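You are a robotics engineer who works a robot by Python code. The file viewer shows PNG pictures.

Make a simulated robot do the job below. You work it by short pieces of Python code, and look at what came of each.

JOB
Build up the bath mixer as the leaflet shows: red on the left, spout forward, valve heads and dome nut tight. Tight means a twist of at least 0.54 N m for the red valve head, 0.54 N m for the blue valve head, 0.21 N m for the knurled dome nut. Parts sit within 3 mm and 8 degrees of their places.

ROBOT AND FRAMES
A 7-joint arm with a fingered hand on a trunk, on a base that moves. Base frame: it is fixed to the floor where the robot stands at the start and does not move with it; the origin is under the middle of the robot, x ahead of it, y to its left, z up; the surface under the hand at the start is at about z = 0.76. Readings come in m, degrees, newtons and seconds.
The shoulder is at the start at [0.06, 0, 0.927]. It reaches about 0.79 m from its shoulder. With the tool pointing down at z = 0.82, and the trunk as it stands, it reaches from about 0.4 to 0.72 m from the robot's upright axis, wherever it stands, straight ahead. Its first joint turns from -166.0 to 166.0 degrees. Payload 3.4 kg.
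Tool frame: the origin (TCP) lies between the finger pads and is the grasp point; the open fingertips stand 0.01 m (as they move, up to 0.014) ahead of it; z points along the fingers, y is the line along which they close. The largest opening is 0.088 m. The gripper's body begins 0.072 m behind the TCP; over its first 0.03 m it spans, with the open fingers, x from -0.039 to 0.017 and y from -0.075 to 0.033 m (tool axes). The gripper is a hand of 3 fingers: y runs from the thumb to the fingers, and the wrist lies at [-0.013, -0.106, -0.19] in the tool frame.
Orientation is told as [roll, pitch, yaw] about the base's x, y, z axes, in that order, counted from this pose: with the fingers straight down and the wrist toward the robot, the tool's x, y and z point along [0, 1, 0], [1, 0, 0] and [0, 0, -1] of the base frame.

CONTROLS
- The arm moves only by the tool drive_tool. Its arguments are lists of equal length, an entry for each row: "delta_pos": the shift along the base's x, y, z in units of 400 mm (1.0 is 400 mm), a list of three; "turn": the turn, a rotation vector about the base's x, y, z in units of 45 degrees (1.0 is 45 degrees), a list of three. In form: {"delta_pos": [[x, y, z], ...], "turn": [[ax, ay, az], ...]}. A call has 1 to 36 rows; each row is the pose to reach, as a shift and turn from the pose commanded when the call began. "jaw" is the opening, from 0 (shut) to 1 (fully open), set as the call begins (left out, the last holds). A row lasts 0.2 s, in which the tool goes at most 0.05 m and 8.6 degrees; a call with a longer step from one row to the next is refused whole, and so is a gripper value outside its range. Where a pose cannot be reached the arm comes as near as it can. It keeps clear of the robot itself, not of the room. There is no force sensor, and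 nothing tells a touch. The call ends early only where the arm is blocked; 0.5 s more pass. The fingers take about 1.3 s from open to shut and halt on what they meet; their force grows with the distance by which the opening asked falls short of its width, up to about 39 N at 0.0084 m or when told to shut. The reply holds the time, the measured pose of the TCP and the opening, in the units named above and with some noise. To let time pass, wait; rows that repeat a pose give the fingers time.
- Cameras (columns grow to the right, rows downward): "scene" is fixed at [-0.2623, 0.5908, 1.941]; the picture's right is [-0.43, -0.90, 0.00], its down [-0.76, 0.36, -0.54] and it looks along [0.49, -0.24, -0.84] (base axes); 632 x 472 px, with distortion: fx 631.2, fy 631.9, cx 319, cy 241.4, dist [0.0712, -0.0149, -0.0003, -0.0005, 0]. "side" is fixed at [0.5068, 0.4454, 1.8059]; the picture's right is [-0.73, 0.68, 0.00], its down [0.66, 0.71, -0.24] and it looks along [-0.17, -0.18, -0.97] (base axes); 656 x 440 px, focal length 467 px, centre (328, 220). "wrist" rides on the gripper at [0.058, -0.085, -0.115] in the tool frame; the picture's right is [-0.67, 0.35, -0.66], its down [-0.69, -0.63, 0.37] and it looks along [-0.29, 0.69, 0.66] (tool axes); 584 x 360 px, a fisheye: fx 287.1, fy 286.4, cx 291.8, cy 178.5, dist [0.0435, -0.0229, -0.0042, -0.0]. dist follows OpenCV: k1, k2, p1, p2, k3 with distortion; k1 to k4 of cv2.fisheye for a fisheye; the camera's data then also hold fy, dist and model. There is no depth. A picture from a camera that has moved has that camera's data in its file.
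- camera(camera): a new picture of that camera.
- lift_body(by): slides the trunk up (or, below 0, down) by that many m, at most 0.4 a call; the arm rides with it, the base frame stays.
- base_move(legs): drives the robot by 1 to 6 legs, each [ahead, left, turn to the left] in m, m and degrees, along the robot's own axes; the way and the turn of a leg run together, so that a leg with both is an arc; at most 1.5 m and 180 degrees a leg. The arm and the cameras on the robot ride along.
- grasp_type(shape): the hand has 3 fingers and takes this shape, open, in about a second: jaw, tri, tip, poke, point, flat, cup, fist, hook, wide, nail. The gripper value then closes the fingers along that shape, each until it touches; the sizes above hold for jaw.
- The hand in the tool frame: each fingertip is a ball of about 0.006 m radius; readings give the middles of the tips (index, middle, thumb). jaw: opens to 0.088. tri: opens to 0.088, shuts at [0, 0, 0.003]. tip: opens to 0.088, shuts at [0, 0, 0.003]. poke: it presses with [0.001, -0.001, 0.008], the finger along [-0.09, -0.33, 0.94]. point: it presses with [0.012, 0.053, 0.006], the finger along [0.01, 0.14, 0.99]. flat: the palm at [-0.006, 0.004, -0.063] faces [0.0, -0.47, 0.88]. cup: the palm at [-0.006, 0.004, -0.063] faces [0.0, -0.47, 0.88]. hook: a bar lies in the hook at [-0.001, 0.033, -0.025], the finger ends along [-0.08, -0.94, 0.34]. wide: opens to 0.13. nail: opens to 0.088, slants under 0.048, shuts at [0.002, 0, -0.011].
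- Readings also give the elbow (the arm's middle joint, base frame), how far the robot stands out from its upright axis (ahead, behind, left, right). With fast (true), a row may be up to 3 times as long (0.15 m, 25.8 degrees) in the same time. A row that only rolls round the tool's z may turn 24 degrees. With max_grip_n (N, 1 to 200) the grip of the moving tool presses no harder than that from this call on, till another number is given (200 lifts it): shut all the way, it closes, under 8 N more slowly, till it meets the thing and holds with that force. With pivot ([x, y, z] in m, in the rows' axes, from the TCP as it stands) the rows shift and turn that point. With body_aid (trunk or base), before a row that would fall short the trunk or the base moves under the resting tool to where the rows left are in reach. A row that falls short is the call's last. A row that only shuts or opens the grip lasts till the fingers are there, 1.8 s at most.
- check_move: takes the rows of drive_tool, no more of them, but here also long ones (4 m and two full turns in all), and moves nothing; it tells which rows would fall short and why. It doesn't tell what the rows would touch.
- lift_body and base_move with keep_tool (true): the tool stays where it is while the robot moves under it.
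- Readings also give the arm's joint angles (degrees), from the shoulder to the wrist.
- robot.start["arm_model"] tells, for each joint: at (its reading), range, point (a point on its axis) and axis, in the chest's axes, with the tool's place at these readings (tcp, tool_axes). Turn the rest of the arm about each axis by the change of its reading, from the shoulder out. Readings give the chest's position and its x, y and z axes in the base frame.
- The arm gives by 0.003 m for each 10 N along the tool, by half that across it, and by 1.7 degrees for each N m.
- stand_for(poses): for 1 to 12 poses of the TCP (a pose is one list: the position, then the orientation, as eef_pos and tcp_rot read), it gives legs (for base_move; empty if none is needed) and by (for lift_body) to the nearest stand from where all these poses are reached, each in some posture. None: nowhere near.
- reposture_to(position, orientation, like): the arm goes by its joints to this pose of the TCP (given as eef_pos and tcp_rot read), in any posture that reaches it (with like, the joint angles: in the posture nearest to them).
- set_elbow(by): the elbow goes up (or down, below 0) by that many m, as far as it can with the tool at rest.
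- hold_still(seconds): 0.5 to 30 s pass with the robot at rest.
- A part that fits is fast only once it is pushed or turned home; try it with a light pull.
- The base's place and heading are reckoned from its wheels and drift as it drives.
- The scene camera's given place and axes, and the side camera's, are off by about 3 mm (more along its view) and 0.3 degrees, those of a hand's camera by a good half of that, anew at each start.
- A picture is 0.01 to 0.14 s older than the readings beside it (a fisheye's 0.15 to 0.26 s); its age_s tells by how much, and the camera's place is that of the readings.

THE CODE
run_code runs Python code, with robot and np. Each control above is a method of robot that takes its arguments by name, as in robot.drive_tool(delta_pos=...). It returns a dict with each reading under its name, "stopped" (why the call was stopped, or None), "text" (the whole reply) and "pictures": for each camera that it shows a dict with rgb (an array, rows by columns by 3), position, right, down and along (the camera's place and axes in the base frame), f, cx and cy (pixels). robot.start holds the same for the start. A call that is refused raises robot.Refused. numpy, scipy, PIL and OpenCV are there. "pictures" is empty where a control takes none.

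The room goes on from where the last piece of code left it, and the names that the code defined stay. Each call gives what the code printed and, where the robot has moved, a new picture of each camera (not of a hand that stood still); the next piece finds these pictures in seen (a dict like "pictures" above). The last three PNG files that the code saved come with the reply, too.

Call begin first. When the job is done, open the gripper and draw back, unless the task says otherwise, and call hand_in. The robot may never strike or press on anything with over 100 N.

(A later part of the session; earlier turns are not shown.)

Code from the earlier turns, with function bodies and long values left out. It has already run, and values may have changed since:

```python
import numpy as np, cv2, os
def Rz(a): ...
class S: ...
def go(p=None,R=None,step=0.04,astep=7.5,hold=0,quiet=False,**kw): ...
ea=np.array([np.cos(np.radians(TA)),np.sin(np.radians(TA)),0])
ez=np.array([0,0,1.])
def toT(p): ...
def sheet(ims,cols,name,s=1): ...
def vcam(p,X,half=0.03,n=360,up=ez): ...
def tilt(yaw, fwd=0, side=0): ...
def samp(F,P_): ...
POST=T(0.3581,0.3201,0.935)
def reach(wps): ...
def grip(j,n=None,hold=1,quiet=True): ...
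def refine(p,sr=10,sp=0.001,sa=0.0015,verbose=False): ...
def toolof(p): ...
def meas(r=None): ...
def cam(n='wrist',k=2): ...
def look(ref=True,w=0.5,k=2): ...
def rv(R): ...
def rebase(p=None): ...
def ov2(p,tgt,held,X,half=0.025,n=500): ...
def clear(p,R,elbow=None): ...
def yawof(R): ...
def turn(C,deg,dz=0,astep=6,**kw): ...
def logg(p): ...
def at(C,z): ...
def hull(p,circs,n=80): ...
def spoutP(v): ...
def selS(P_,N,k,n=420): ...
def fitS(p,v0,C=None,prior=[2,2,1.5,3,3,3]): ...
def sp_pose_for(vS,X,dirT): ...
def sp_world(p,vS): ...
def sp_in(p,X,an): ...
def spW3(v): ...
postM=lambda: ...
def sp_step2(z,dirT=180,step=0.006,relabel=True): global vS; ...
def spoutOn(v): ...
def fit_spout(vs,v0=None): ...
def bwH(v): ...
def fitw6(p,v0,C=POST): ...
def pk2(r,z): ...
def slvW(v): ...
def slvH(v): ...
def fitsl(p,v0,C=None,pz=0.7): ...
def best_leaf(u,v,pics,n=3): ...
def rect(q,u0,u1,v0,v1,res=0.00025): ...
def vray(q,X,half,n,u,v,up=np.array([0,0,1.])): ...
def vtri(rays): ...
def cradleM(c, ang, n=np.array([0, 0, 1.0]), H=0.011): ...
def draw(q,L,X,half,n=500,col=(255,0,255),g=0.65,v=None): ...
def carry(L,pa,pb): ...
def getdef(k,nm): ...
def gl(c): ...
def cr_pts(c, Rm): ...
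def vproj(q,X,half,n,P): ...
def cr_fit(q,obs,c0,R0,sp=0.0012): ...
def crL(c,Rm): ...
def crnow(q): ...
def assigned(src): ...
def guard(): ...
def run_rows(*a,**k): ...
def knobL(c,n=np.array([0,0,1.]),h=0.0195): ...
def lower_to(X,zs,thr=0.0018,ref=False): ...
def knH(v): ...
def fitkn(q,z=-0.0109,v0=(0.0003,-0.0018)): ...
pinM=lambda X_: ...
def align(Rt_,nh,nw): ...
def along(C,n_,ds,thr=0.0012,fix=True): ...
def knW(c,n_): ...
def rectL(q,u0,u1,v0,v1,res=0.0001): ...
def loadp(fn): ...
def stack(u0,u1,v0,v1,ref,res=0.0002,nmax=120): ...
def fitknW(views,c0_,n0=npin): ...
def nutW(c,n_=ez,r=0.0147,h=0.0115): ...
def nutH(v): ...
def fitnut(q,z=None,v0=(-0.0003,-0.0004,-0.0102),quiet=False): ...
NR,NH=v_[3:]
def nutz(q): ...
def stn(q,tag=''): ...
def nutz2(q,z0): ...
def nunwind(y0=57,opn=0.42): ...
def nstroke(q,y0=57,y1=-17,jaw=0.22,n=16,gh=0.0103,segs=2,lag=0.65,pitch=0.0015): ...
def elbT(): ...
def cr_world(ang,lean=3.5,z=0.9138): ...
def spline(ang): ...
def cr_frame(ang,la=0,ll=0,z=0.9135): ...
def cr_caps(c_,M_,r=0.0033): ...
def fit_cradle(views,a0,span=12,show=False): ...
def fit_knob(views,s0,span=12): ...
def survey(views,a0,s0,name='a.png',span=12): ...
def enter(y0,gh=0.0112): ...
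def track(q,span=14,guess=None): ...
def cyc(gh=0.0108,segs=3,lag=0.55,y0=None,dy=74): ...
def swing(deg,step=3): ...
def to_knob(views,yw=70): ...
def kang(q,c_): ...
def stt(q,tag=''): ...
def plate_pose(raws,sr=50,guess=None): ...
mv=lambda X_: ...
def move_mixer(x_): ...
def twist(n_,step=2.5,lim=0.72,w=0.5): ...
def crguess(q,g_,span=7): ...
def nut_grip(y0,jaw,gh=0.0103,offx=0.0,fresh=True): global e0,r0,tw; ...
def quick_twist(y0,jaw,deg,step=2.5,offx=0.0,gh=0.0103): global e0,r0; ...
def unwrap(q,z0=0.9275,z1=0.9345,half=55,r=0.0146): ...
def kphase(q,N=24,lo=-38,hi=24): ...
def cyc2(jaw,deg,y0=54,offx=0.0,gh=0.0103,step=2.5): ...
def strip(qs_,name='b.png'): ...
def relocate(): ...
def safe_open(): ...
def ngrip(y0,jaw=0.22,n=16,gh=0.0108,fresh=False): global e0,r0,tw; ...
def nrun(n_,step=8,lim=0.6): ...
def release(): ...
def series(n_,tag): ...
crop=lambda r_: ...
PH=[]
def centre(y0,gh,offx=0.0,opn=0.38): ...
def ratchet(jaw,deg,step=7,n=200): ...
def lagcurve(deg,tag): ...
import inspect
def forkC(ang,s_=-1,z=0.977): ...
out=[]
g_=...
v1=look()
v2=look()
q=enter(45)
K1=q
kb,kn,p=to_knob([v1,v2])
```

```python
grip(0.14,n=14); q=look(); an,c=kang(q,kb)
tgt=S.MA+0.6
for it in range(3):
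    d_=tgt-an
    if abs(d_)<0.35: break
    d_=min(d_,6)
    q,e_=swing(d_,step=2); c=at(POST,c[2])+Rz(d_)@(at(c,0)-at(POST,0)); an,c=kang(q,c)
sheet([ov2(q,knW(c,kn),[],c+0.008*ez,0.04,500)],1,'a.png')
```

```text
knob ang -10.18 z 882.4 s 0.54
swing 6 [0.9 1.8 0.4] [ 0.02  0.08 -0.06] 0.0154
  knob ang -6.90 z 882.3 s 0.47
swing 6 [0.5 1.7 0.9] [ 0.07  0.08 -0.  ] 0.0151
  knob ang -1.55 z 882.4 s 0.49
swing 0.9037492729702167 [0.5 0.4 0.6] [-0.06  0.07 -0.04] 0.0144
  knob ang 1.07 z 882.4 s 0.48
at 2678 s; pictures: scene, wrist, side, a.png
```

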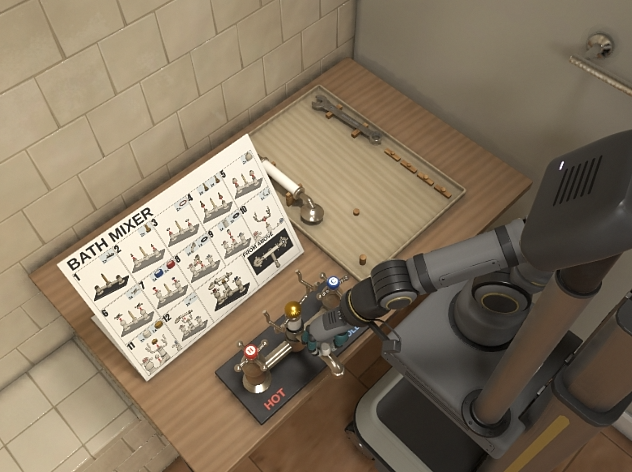

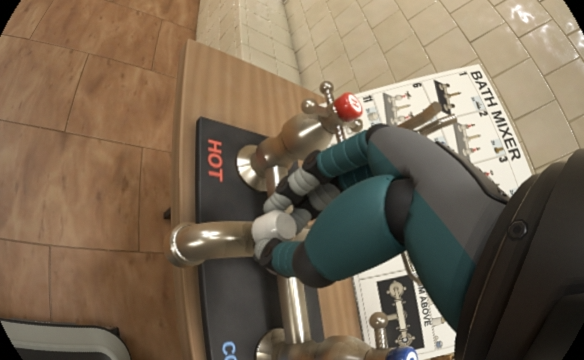

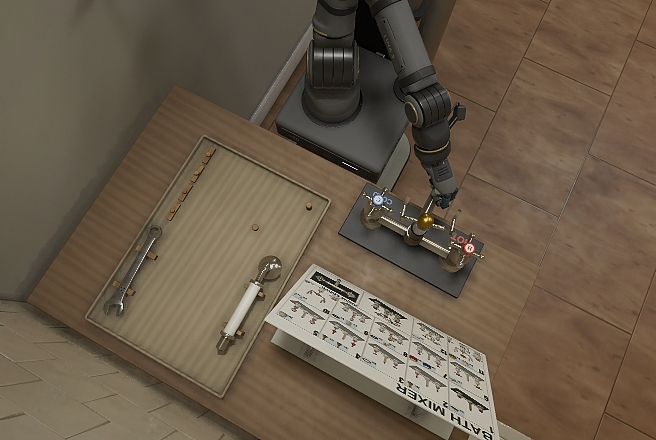

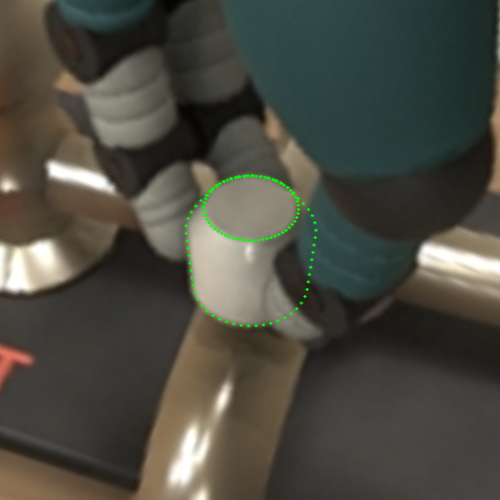

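```python
grip(0.35,hold=2); q=look(); an,c=kang(q,c)
go(at(S.p,1.015),S.R,step=0.02,quiet=True); grip(0.42)
go(at(POST,1.018)-0.01*ea,tilt(70),quiet=True); v2=look()
go(at(POST,1.018),tilt(45),quiet=True); v1=look()
print(survey([v1,v2],4,1,span=7))
q=enter(45); print('phase',kphase(q)); K2=q
go(at(S.p,1.018),S.R,step=0.02,quiet=True)
```

```text
knob ang 1.58 z 882.1 s 0.44
cradle ang 7.4 lean a -2.5 l 2.9 score 0.47
spout ang 1.6 r 80.1 knob z 882.2 score 0.81
(array([ 7.3922, -2.5404,  2.8922]), np.float64(1.5897613743442787), array([0.145 , 0.3862, 0.8822]))
open: nut z 927.17 x -0.0 s 0.54
phase (np.float64(0.26680733334883794), np.float64(0.018106400184539375), 25)
at 2690 s; pictures: scene, wrist, side, a.png
```

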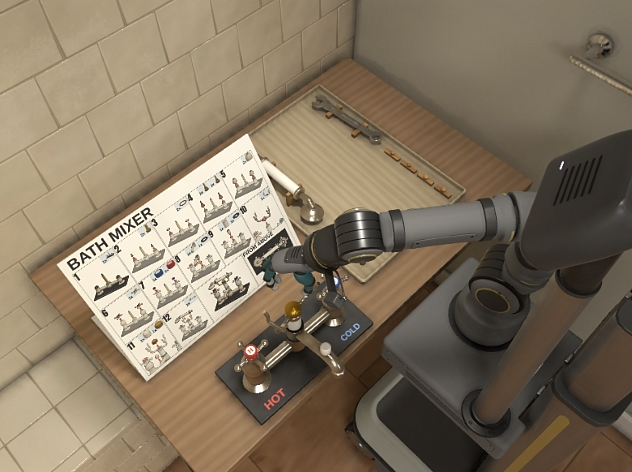

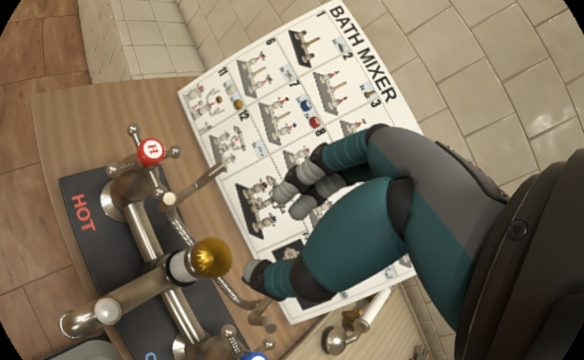

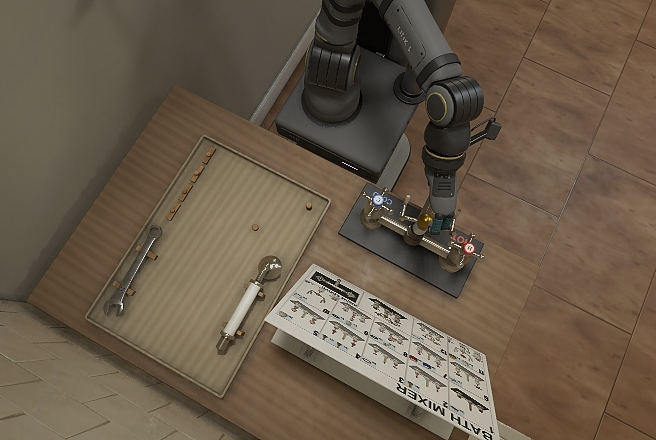

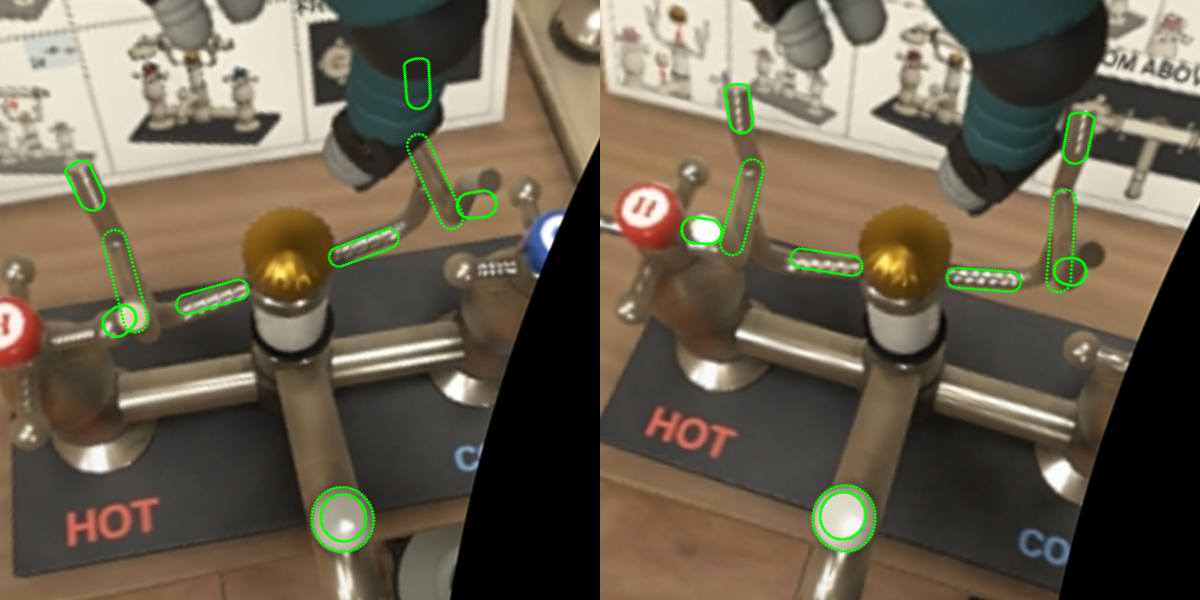

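```python
c1=fit_cradle([v1,v2,K2],12,6); S.cr=c1
wps=[(at(POST,1.018),tilt(y_)) for y_ in (70,95,118)]+[(at(POST,0.969),tilt(y_)) for y_ in (118,90,60,30,0,-20)]
print(reach(wps)); print([clear(*w) for w in wps[2:4]])
sheet([ov2(q,cr_caps(*cr_frame(*c1)),[],at(POST,0.95),0.10,600) for q in (v1,v2)],2,'a.png')
```

```text
cradle ang 11.2 lean a -0.0 l 1.1 score 0.48
(True, 'every row is in reach\nfingertips at the last pose, as now bent (base frame): [[0.244, 0.414, 0.967], [0.238, 0.4, 0.967], [0.195, 0.424, 0.967]]')
[{'cam': np.float64(0.329), 'wrist': np.float64(0.275), 'body': np.float64(0.25), 'fore': np.float64(0.285), 'tips': np.float64(0.247)}, {'cam': np.float64(0.304), 'wrist': np.float64(0.249), 'body': np.float64(0.226), 'fore': np.float64(0.259), 'tips': np.float64(0.223)}]
at 2690 s; pictures: scene, wrist, side, a.png
```

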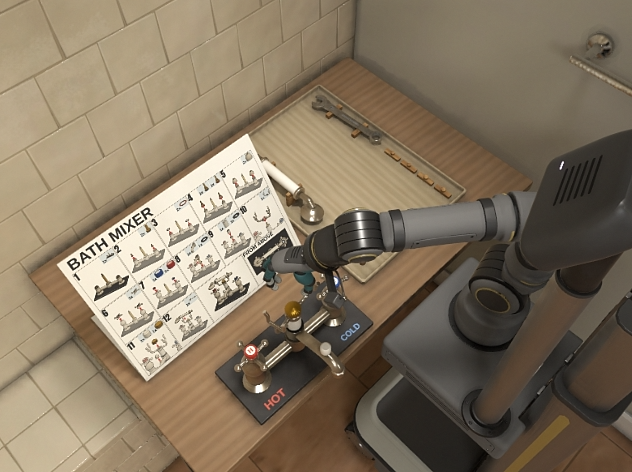

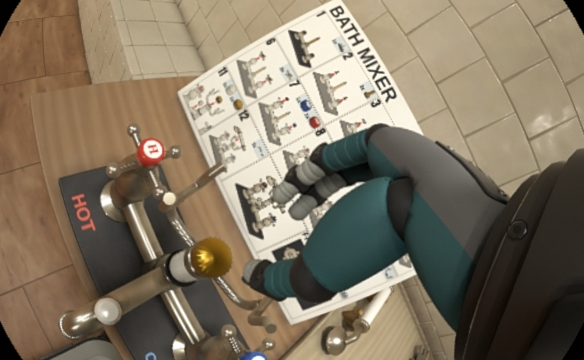

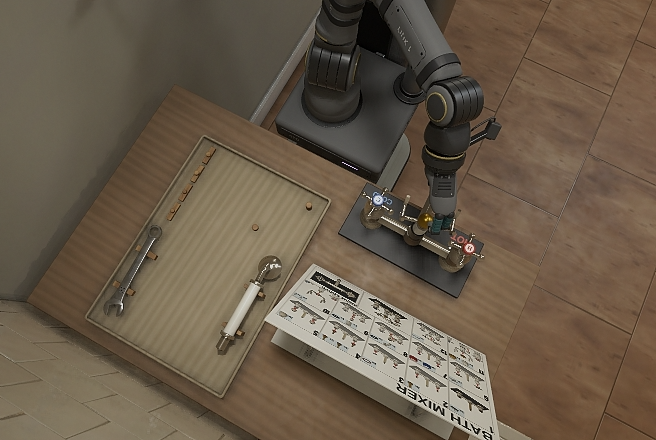

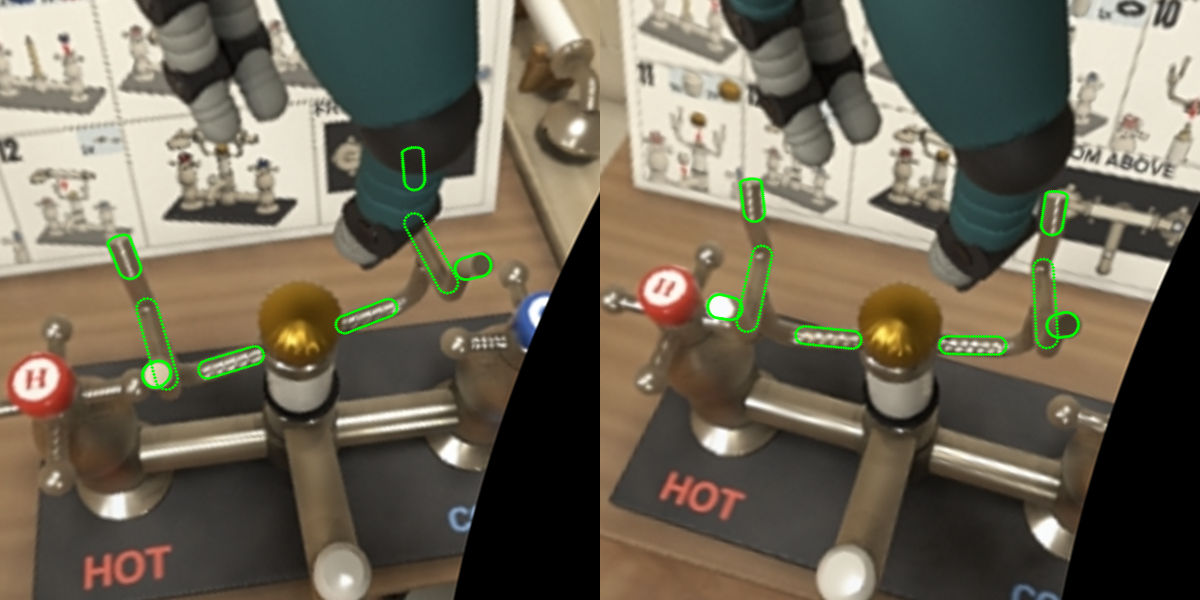

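```python
grip(0.96,n=200)
go(at(POST,1.018),tilt(120),quiet=True); go(at(POST,1.003),tilt(120),quiet=True); q=look(); rebase(q); go(at(POST,1.003),tilt(120),quiet=True)
print(S.last['joint angles'],S.last['fingertips'])
BL=[]
for i in range(10):
    turn(at(POST,0),-5,astep=2.5); q=look(w=0.5,k=2)
    BL.append((yawof(S.R),rv(q['tool'][1]@S.R.T)[2],rv(meas()[1]@S.R.T)[2],*(S.R.T@(q['tool'][0]-S.p)*1000),q['nlm']))
    print(np.round(BL[-1],2))
go(at(POST,1.003),tilt(120),quiet=True); q=look()
sheet([ov2(q,cr_caps(*cr_frame(*c1)),[],at(POST,0.97),0.10,700)],1,'a.png')
```

```text
[-30.2, -2.4, 10.1, 98.0, 35.0, 68.3, -69.7] [[0.0071, 0.0471, 0.0033], [-0.0073, 0.0479, 0.0028], [-0.0002, -0.0489, 0.0028]]
[115.    -0.14  -0.23   0.76   0.18  -0.62  45.  ]
[110.     0.11   0.17   0.18   0.68  -1.15  39.  ]
[105.     0.08   0.07   0.41   0.83  -1.09  37.  ]
[100.     0.09   0.27   0.87   0.41  -0.75  36.  ]
[95.    0.12  0.07  0.96  0.29 -0.52 32.  ]
[90.    0.05 -0.03  1.53 -0.15 -0.3  31.  ]
[85.    0.02  0.07  1.25  0.07 -0.4  31.  ]
[80.    0.25  0.27  0.75 -0.76 -0.68 32.  ]
[75.    0.16  0.17  0.95 -0.88 -0.78 38.  ]
[70.    0.16  0.17  1.23 -1.84 -1.12 54.  ]
at 2710 s; pictures: scene, wrist, side, a.png
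```

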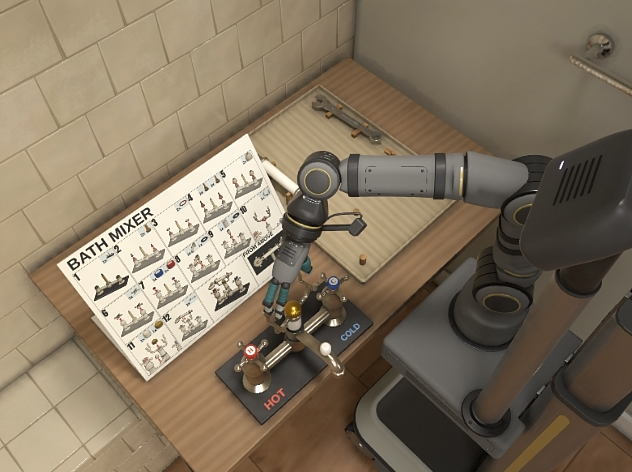

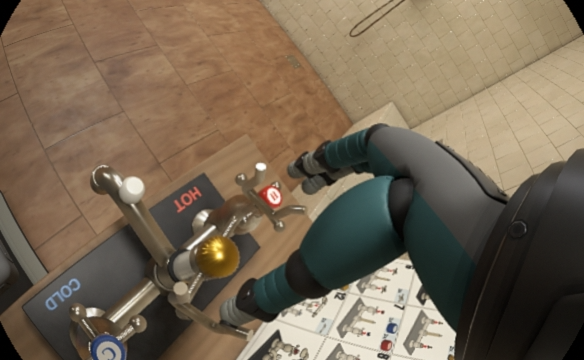

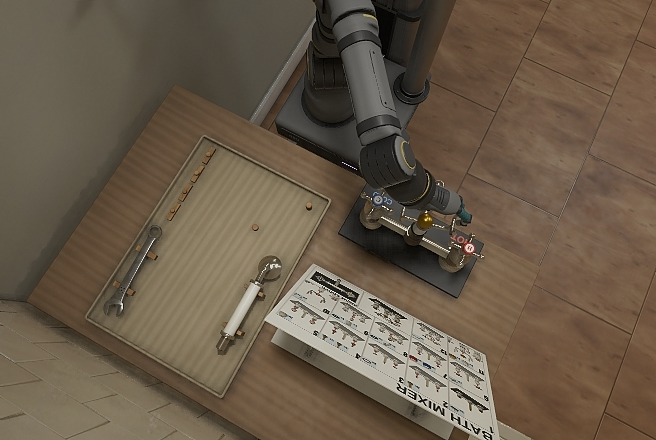

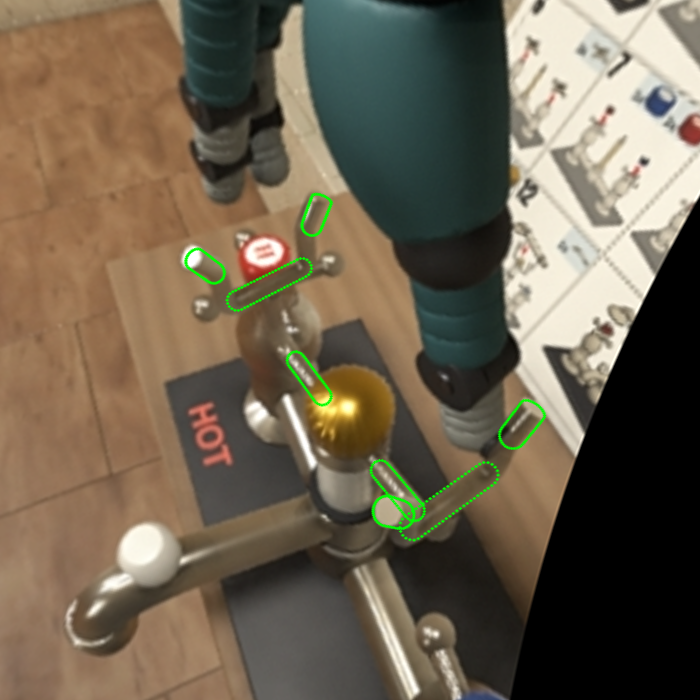

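```python
def mon(cg,sg,tag=''):
    import io,contextlib
    q=look(w=0.5,k=2)
    with contextlib.redirect_stdout(io.StringIO()):
        cb=fit_cradle([q],cg,4.5); sa,kc_=fit_knob([q],sg,4)
    ph,am,_=kphase(q); e_=S.R.T@(q['tool'][0]-S.p)*1000; ft=np.array(S.last['fingertips'])*1000
    lag=rv(q['tool'][1]@S.R.T)
    print(tag,'yaw %.1f lag %.2f (read %.2f) tilt %s e %s | cradle %.1f lean %.1f %.1f spout %.1f phase %.1f (%.3f) | tips x %s y %s'%(yawof(S.R),lag[2],rv(meas()[1]@S.R.T)[2],lag[:2].round(2),e_.round(1),*cb,sa,ph,am,ft[:,0].round(1),ft[:,1].round(1)))
    MON.append(dict(q=q,cr=cb,sa=sa,ph=ph,am=am,lag=lag,e=e_,yaw=yawof(S.R),t=S.last['time_s'])); return q,cb,sa
MON=[]
rebase(q)
y0=108.7+11.2
go(at(POST,0.985),tilt(y0),step=0.012,quiet=True); q=look(); rebase(q)
go(at(POST,0.972),tilt(y0),step=0.008,quiet=True)
q,cb,sa=mon(11.2,1.6,'in')
go(at(POST,0.972)+tilt(y0)@np.array([0.003,0,0]),tilt(y0-3.6),quiet=True)
q,cb,sa=mon(cb[0],sa,'off')
for i in range(3):
    turn(at(POST,0),-4,astep=2); q,cb,sa=mon(cb[0]-2.5,sa)
sheet([ov2(m['q'],cr_caps(*cr_frame(*m['cr'])),[],at(POST,0.95),0.09,600) for m in (MON[0],MON[-1])],2,'a.png')
```

```text
in yaw 119.9 lag -0.27 (read -0.13) tilt [-0.31  0.33] e [ 0.   0.1 -0.2] | cradle 10.7 lean -2.5 0.2 spout 1.9 phase -0.2 (0.019) | tips x [ 7.1 -7.3 -0.2] y [ 47.1  47.9 -48.9]
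off yaw 116.3 lag -0.15 (read -0.13) tilt [0.13 0.06] e [ 0.2  0.3 -0.3] | cradle 10.2 lean -2.5 0.3 spout 1.7 phase -0.1 (0.023) | tips x [ 7.1 -7.3 -0.2] y [ 47.1  47.9 -48.9]
 yaw 112.3 lag -0.16 (read -0.13) tilt [-0.1 -0. ] e [ 0.5 -0.5 -0.2] | cradle 6.2 lean -2.3 0.7 spout 0.7 phase -4.5 (0.021) | tips x [ 7.1 -7.3 -0.2] y [ 47.1  47.9 -48.9]
 yaw 108.3 lag -0.17 (read -0.23) tilt [-0.19 -0.03] e [ 0.3 -0.7 -0.6] | cradle 2.5 lean -2.9 0.6 spout 0.0 phase 6.5 (0.027) | tips x [ 7.1 -7.3 -0.2] y [ 47.1  47.9 -48.9]
 yaw 104.3 lag -0.09 (read -0.03) tilt [-0.27 -0.13] e [ 0.2 -0.3 -1.2] | cradle 4.4 lean -3.1 0.8 spout -0.9 phase 4.1 (0.026) | tips x [ 7.1 -7.3 -1.5] y [ 47.1  47.9 -49.6]
at 2718 s; pictures: scene, wrist, side, a.png
```

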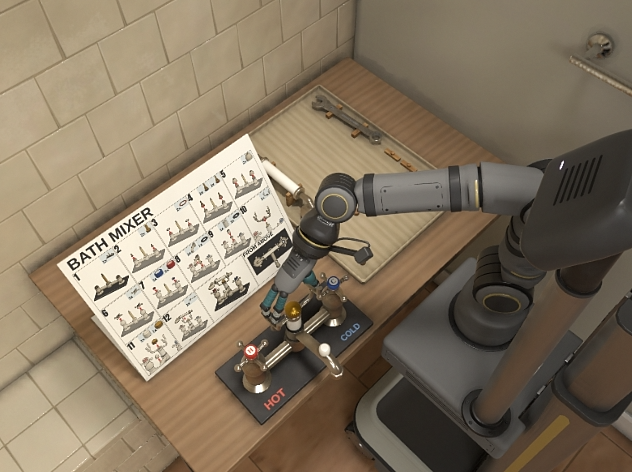

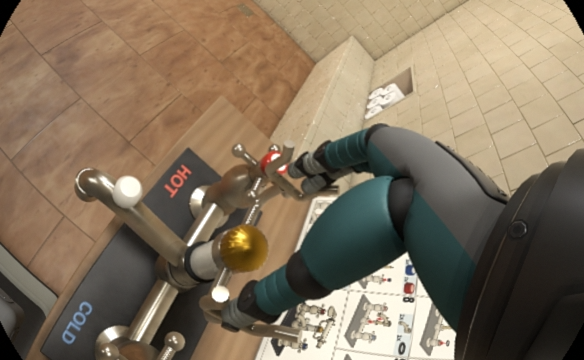

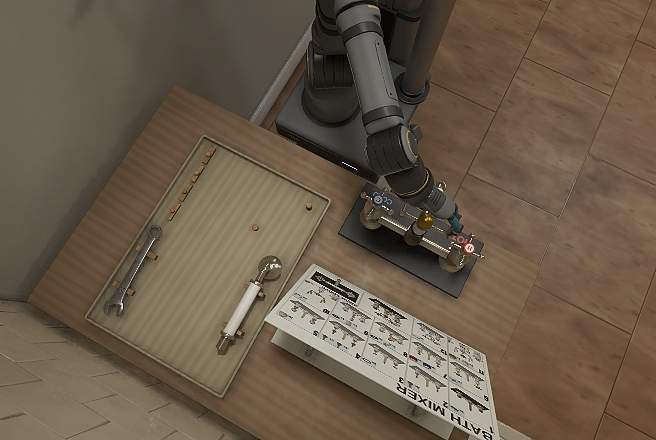

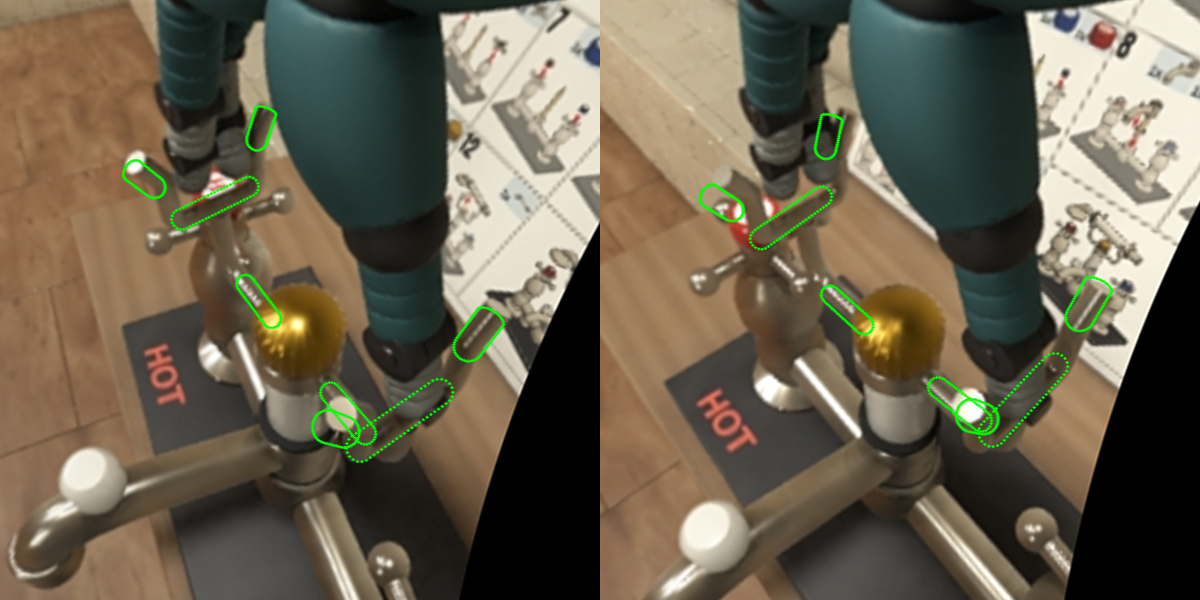

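```python
def cr_ang(q,a0,span=7):
    v_=vcam(q,at(POST,0.955),0.075,330); F=logg(v_)
    def sc(ang,d=1.4):
        s_=[]
        for cs in cr_caps(*cr_frame(ang,-0.1,0.9)):
            P_,N=hull(v_,cs,30); g_=np.sqrt(sum((samp(F[...,c_],P_-N*d)-samp(F[...,c_],P_+N*d))**2 for c_ in range(3))); s_.append(np.tanh(g_/0.5).mean())
        return np.mean(s_)
    A_=np.arange(a0-span,a0+span+.01,0.25); s_=np.array([sc(a_) for a_ in A_]); s_=np.convolve(np.pad(s_,2,'edge'),np.ones(5)/5,'valid')
    return A_[s_.argmax()],s_.max()
def mon(cg,sg,tag='',w=0.5):
    import io,contextlib
    r0=rv(meas()[1]@S.R.T)[2]
    q=look(w=w,k=2)
    with contextlib.redirect_stdout(io.StringIO()):
        sa,kc_=fit_knob([q],sg,4)
    ca_,cs_=cr_ang(q,cg)
    ph,am,_=kphase(q); e_=S.R.T@(q['tool'][0]-S.p)*1000; ft=np.array(S.last['fingertips'])*1000
    lag=rv(q['tool'][1]@S.R.T)
    print(tag,'yaw %.1f lag %.2f (read %.2f -> %.2f) tilt %s e %s | cradle %.1f (%.2f) spout %.1f phase %.1f (%.3f) | tips x %s y %s'%(yawof(S.R),lag[2],r0,rv(meas()[1]@S.R.T)[2],lag[:2].round(2),e_.round(1),ca_,cs_,sa,ph,am,ft[:,0].round(1),ft[:,1].round(1)))
    MON.append(dict(q=q,cr=(ca_,-0.1,0.9),sa=sa,ph=ph,am=am,lag=lag,e=e_,yaw=yawof(S.R),t=S.last['time_s'])); return q,ca_,sa
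print([cr_ang(m['q'],g) for m,g in zip(MON,(11,11,7,3,0))])
ca=0;sa=-0.9
for i in range(3):
    turn(at(POST,0),-3,astep=1.5); q,ca,sa=mon(ca-2,sa)
    if MON[-1]['lag'][2]>0.9: break
sheet([ov2(m['q'],cr_caps(*cr_frame(*m['cr'])),[],at(POST,0.95),0.09,600) for m in (MON[-3],MON[-1])],2,'a.png')
```

```text
[(np.float64(13.25), np.float64(0.5124501347541809)), (np.float64(10.5), np.float64(0.4767917096614838)), (np.float64(6.5), np.float64(0.48528621792793275)), (np.float64(2.5), np.float64(0.5044484615325928)), (np.float64(0.5), np.float64(0.4750353872776032))]
 yaw 101.3 lag 0.02 (read 0.07 -> 0.07) tilt [-0.07  0.02] e [ 0.5 -0.5 -0.5] | cradle -2.2 (0.50) spout -1.2 phase 3.8 (0.019) | tips x [ 7.1 -6.7 -1.5] y [ 47.1  48.4 -49.6]
 yaw 98.3 lag 0.16 (read 0.17 -> 0.17) tilt [-0.08 -0.09] e [ 0.3 -1.  -0.8] | cradle -5.2 (0.50) spout -1.7 phase 3.9 (0.024) | tips x [ 7.1 -7.5 -1.5] y [ 47.1  47.4 -49.6]
 yaw 95.3 lag -0.17 (read -0.23 -> -0.23) tilt [0.16 0.26] e [ 0.4 -0.7 -0.6] | cradle -8.5 (0.52) spout -2.1 phase 4.1 (0.026) | tips x [ 7.1 -7.5 -1.5] y [ 47.1  47.4 -49.6]
at 2722 s; pictures: scene, wrist, side, a.png
```

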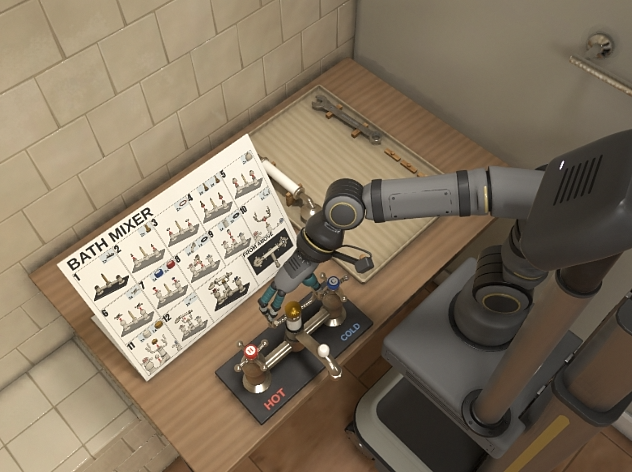

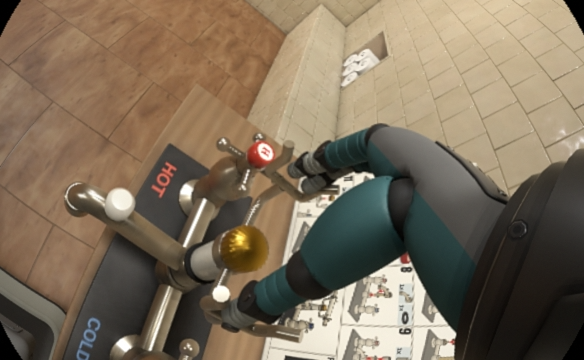

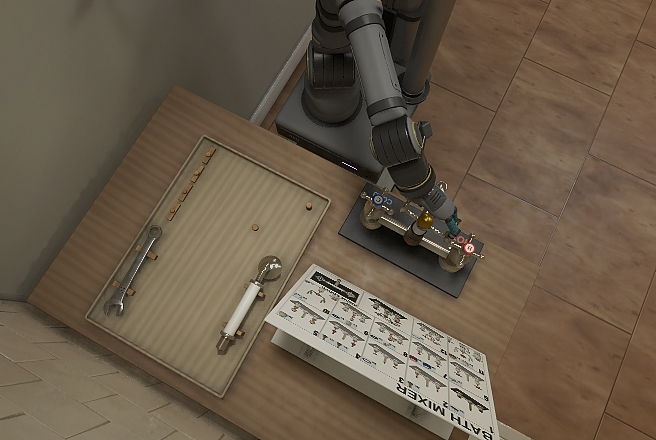

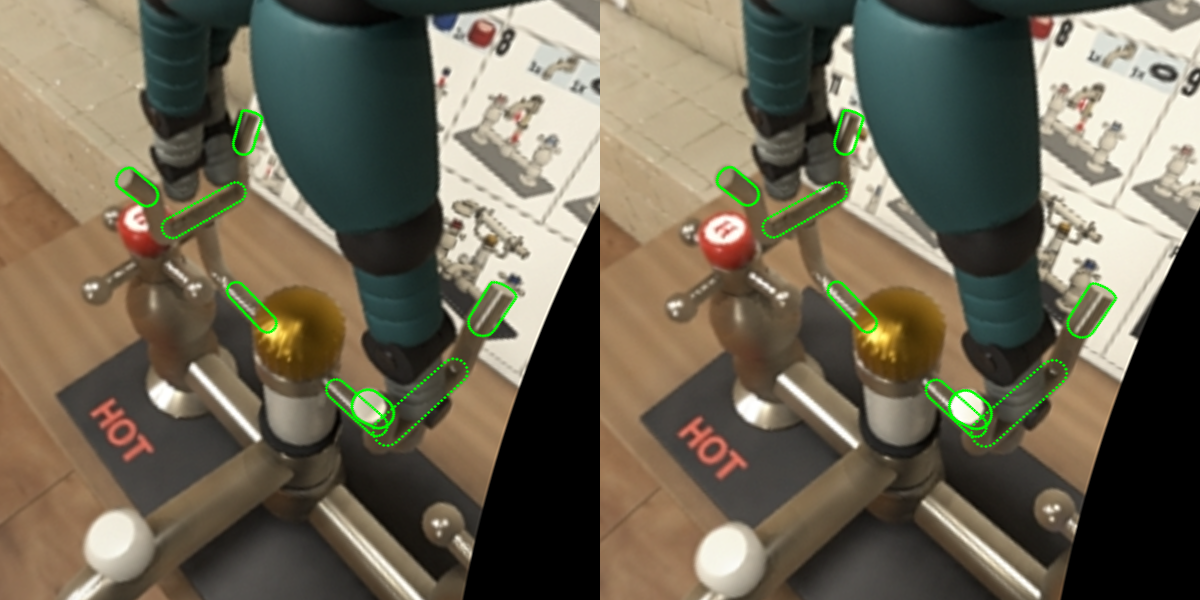

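```python
go(at(S.p,1.01),S.R,step=0.015,quiet=True); grip(0.42)
go(at(POST,1.015),tilt(42),quiet=True); print(S.last['joint angles'])
q=enter(42); print(kphase(q),cr_ang(q,-8.5))
q=centre(42,0.0112,opn=0.42)
sheet([ov2(q,cr_caps(*cr_frame(-8.5,0,0.9)),[],at(POST,0.95),0.09,600),ov2(q,[],[],at(POST,0.93),0.03,600)],2,'a.png')
```

```text
[-11.3, -16.4, 43.2, 104.7, -9.7, 55.7, 36.7]
open: nut z 927.14 x 0.0 s 0.53
(np.float64(4.910420757182083), np.float64(0.02106625549767528), 26) (np.float64(-7.75), np.float64(0.5158922910690308))
phase 5.1 (0.023) nut z 927.0 x 0.1 post in tool [ 0.6 -0.3 11. ]
at 2733 s; pictures: scene, wrist, side, a.png
```

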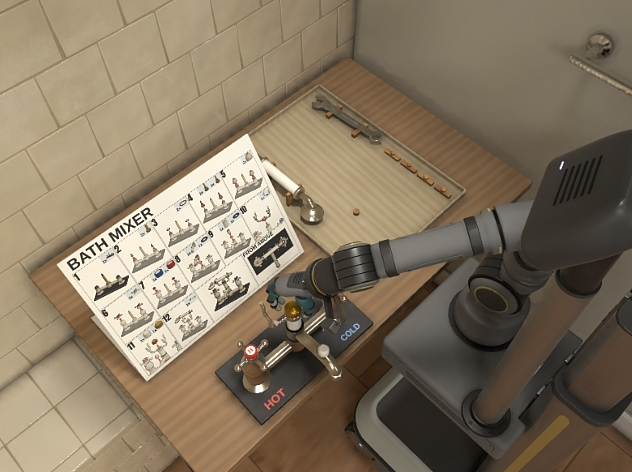

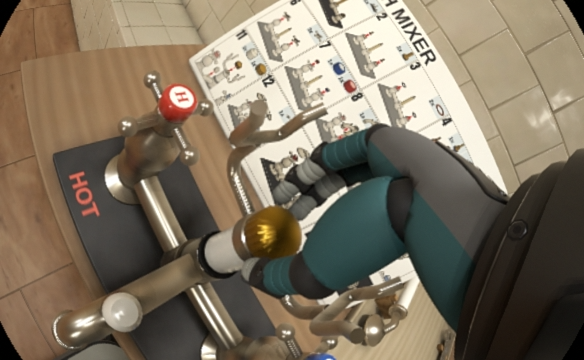

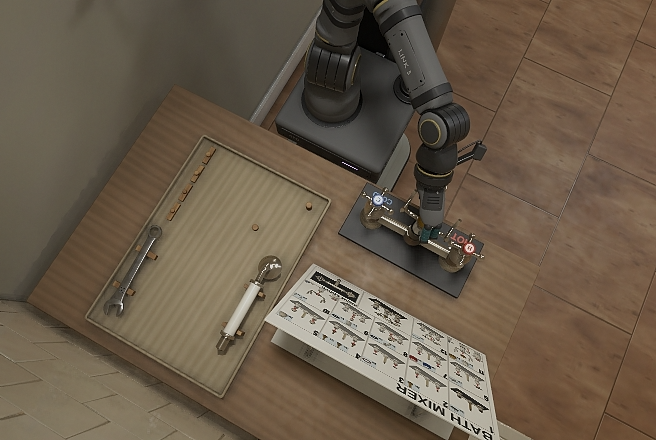

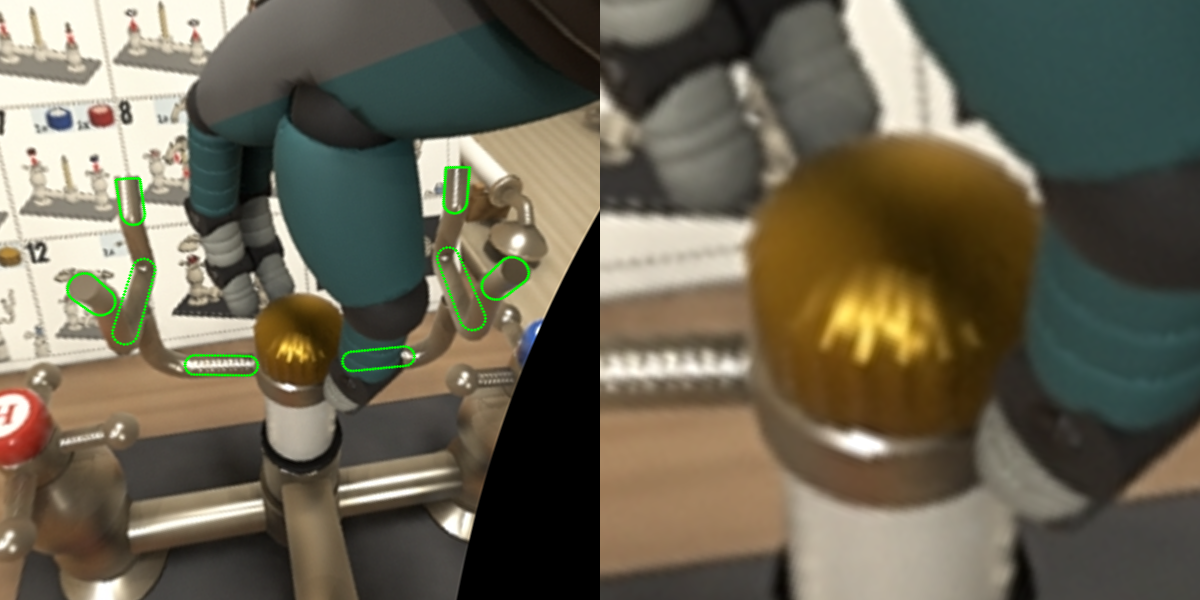

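```python
def twist(deg,per,jaw=0.21,n=18,settle=2):
    grip(jaw,n=n,hold=settle); r0=S.last; l0=rv(meas()[1]@S.R.T)[2]; th=r0['fingertips'][2]
    print('gripped',r0['opening'],(np.array(r0['fingertips'])*1000).round(1).tolist(),'lag %.2f'%l0,'e',(S.R.T@(meas()[0]-S.p)*1000).round(1))
    if th[1]>-0.014: safe_open(); return None
    n_=int(np.ceil(abs(deg)/per)); c_=S.p.copy(); R_=S.R.copy()
    run_rows([(c_,Rz(-deg*i_/n_)@R_) for i_ in range(1,n_+1)],True)
    r1=S.last; l1=rv(meas()[1]@S.R.T); e1=S.R.T@(meas()[0]-S.p)*1000; qa_=cam(k=1)
    ok=safe_open(); l2=rv(meas()[1]@S.R.T); e2=S.R.T@(meas()[0]-S.p)*1000
    print('twisted dt %.2f'%(r1['time_s']-r0['time_s']),r1['opening'],(np.array(r1['fingertips'])*1000).round(1).tolist(),'lag',l1.round(2),'->',l2.round(2),'e',e1.round(1),'->',e2.round(1))
    if not ok: return None
    qa_=refine(qa_); qa_['tool']=toolof(qa_); qb_=look()
    print('   pic lag',rv(qa_['tool'][1]@qb_['tool'][1].T).round(2),'mm',(qb_['tool'][1].T@(qa_['tool'][0]-qb_['tool'][0])*1000).round(1),'phase %.1f (%.3f)'%kphase(qb_)[:2],'cradle',cr_ang(qb_,S.cra))
    return qa_,qb_
S.cra=-7.75
o=twist(20,10)
if o: q=centre(42,0.0112,opn=0.42); print(cr_ang(q,-8))
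```

```text
gripped 0.0214 [[6.9, 17.2, 3.0], [-8.2, 16.7, 2.9], [-0.5, -18.4, 2.8]] lag 0.17 e [-2.1  1.9  0.6]
twisted dt 1.00 0.0212 [[7.7, 15.9, 2.4], [-7.5, 17.2, 2.4], [-4.0, -19.4, 2.8]] lag [-0.09 -0.04  0.37] -> [-0.04  0.09  0.27] e [-1.1  2.7  0.5] -> [-0.2  1.9 -0.3]
   pic lag [ 0.05 -0.02  0.58] mm [ 0.1 -0.6  0.4] phase 5.3 (0.020) cradle (np.float64(-8.5), np.float64(0.4643795728683472))
phase 4.9 (0.021) nut z 927.3 x -0.0 post in tool [ 0.5 -0.1 11.5]
(np.float64(-7.5), np.float64(0.5132004380226136))
at 2741 s; pictures: scene, wrist, side
```

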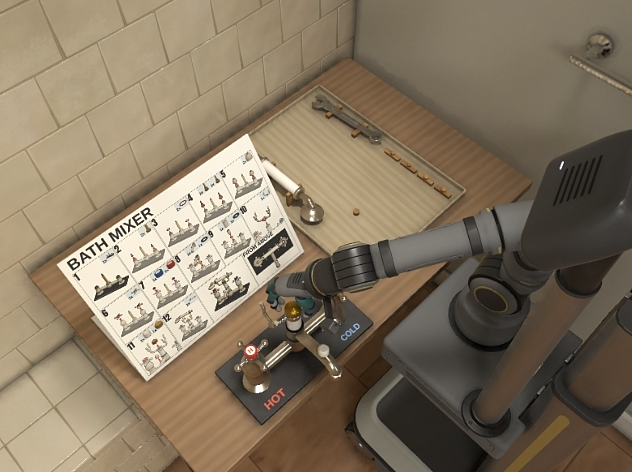

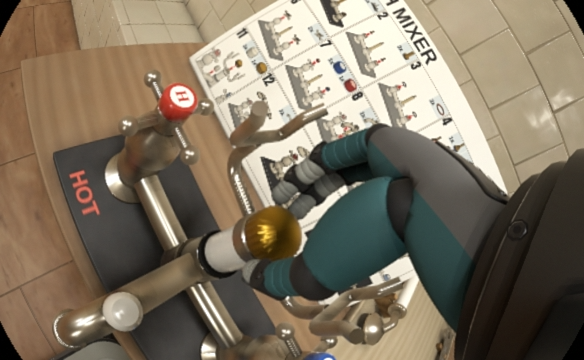

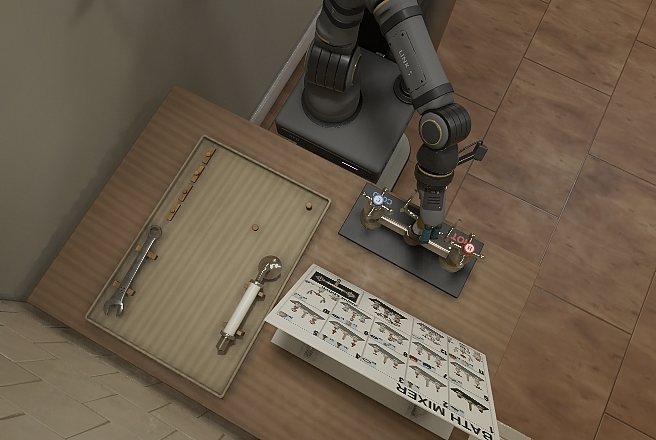

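```python
def into_forks(cr_,sgn):
    # sgn=-1: ready for clockwise, +1: counter-clockwise
    go(at(S.p,1.012),S.R,step=0.02,quiet=True); grip(0.96,n=200)
    y0=108.7+cr_
    go(at(POST,1.005),tilt(y0),quiet=True); q=look(); rebase(q)
    go(at(POST,0.985),tilt(y0),step=0.012,quiet=True); q=look(); rebase(q)
    go(at(POST,0.972),tilt(y0),step=0.008,quiet=True)
    q,ca,sa=mon(cr_,S.sa,'in')
    go(at(POST,0.972)+tilt(y0)@np.array([-sgn*0.003,0,0]),tilt(y0+sgn*3.6),quiet=True)
    return mon(ca,sa,'off')
S.sa=-2.1
q,ca,sa=into_forks(-7.6,+1)
for i in range(3):
    turn(at(POST,0),2.2,astep=1.1); q,ca,sa=mon(ca+1.5,sa)
sheet([ov2(m['q'],cr_caps(*cr_frame(*m['cr'])),[],at(POST,0.95),0.09,600) for m in (MON[-4],MON[-1])],2,'a.png')
```

```text
in yaw 101.1 lag -0.23 (read -0.03 -> -0.23) tilt [ 0.01 -0.1 ] e [-0.4  0.7 -0.9] | cradle -8.3 (0.47) spout -2.4 phase 3.5 (0.026) | tips x [ 7.4 -7.2  0.6] y [ 48.1  48.2 -49.3]
off yaw 104.7 lag -0.31 (read -0.33 -> -0.33) tilt [-0.01 -0.12] e [-0.6  1.2 -0.7] | cradle -8.6 (0.47) spout -2.5 phase 4.0 (0.022) | tips x [ 6.9 -7.7  0.6] y [ 48.2  48.4 -49.3]
 yaw 106.9 lag -0.19 (read -0.13 -> -0.13) tilt [ 0.05 -0.21] e [ 0.2  0.9 -0.6] | cradle -5.8 (0.51) spout -2.2 phase 6.5 (0.018) | tips x [ 6.9 -7.7  0.6] y [ 48.2  48.4 -49.3]
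 yaw 109.1 lag -0.00 (read -0.13 -> 0.07) tilt [0.11 0.06] e [-0.5  1.1 -0.4] | cradle -2.1 (0.49) spout -1.8 phase -6.5 (0.020) | tips x [ 6.9 -7.7  0.6] y [ 48.2  48.4 -49.3]
 yaw 111.3 lag -0.15 (read -0.13 -> -0.23) tilt [ 0.16 -0.  ] e [-0.6  1.  -0.7] | cradle -2.1 (0.50) spout -1.0 phase -4.4 (0.016) | tips x [ 6.9 -7.7  0.6] y [ 48.2  48.4 -49.3]
at 2757 s; pictures: scene, wrist, side, a.png
```

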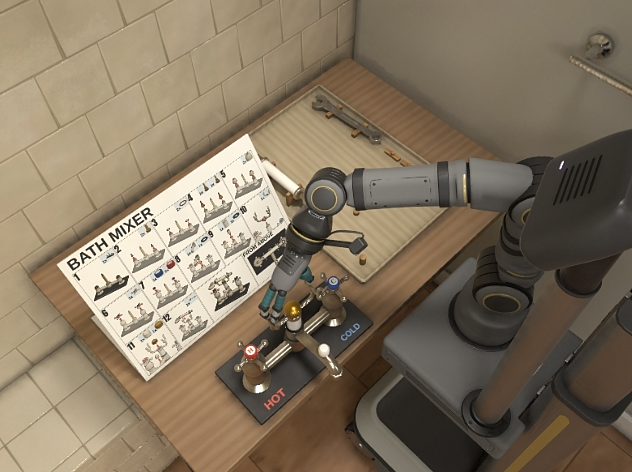

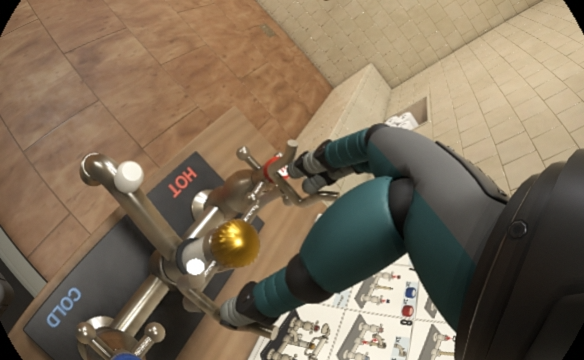

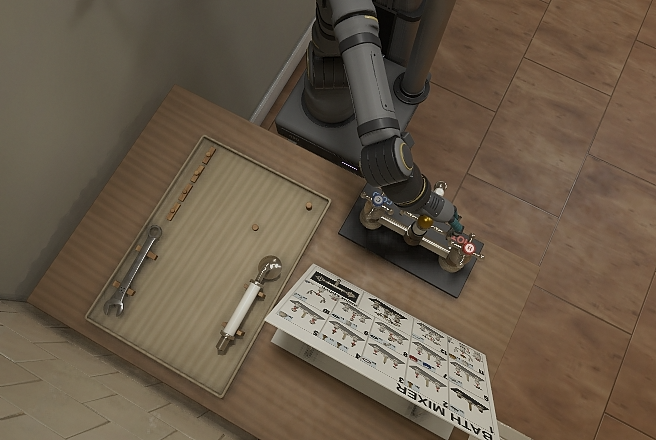

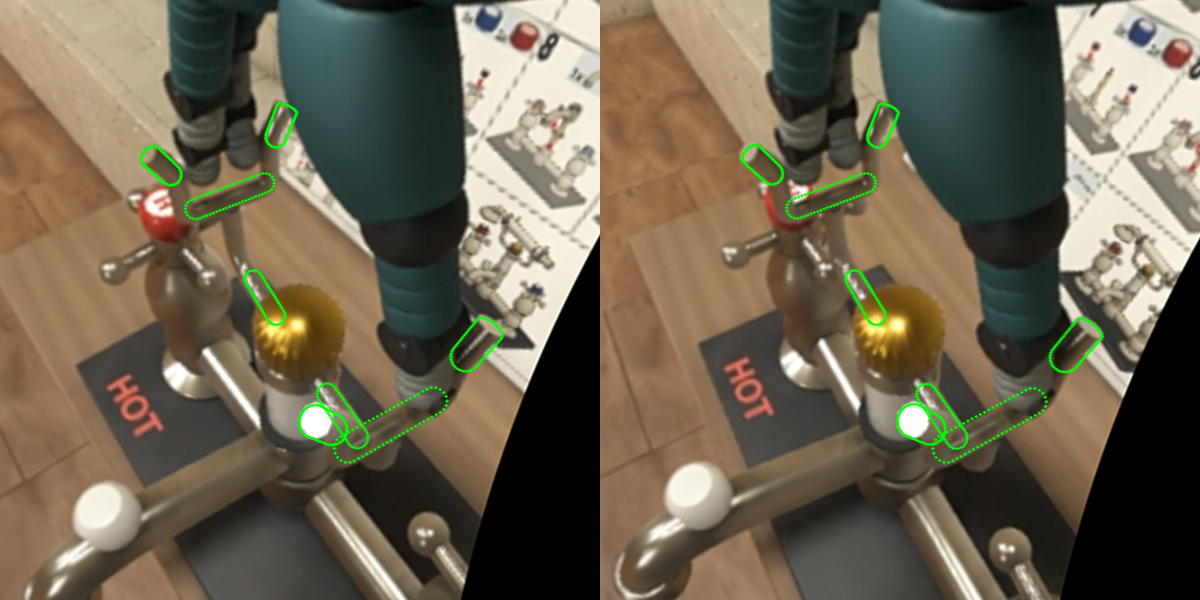

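```python
print(np.round(PH,1))
for q in o: print(np.round(kphase(q),3),np.round(kphase(q,24,-45,8),3),q.get('age_s'),q['nlm'])
print(NR,NH); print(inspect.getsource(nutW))
sheet([ov2(q,[],[],at(POST,0.935),0.035,700) for q in o],2,'a.png')
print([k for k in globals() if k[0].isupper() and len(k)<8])
```

```text
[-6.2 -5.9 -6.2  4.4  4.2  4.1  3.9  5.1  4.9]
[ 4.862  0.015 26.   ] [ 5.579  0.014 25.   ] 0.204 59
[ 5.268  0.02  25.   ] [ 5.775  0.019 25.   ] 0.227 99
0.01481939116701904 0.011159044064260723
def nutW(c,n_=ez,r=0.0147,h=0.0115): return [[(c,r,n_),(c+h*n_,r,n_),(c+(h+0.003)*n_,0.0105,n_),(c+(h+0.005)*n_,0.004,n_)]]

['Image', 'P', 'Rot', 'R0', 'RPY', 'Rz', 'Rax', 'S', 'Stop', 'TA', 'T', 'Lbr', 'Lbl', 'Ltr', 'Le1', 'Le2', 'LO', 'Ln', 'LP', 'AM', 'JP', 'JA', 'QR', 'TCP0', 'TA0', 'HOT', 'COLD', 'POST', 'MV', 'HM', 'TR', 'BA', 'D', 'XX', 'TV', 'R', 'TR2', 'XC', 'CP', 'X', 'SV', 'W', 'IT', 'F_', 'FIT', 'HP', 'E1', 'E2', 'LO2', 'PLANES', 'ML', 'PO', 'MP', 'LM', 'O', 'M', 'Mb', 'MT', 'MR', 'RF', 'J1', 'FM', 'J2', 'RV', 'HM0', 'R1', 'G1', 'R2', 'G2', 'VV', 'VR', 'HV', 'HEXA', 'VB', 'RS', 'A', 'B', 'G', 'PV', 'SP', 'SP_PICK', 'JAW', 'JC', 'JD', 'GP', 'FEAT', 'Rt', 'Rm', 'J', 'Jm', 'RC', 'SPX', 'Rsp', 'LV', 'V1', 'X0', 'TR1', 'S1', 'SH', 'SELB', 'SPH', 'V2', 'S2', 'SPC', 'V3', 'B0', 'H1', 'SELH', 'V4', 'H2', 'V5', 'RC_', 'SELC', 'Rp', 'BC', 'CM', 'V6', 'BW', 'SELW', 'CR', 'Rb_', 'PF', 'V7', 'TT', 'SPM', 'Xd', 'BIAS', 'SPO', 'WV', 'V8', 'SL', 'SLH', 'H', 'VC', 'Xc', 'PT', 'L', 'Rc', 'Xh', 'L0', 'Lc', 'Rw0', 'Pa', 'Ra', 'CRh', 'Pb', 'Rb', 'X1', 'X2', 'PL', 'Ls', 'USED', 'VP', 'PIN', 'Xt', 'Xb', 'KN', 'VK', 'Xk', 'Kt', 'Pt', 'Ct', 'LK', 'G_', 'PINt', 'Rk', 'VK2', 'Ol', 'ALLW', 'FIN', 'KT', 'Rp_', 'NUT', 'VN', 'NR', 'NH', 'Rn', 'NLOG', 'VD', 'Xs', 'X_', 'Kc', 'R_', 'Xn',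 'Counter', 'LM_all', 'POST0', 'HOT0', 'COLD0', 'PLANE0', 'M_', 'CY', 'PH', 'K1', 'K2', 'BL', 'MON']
at 2757 s; pictures: a.png
```

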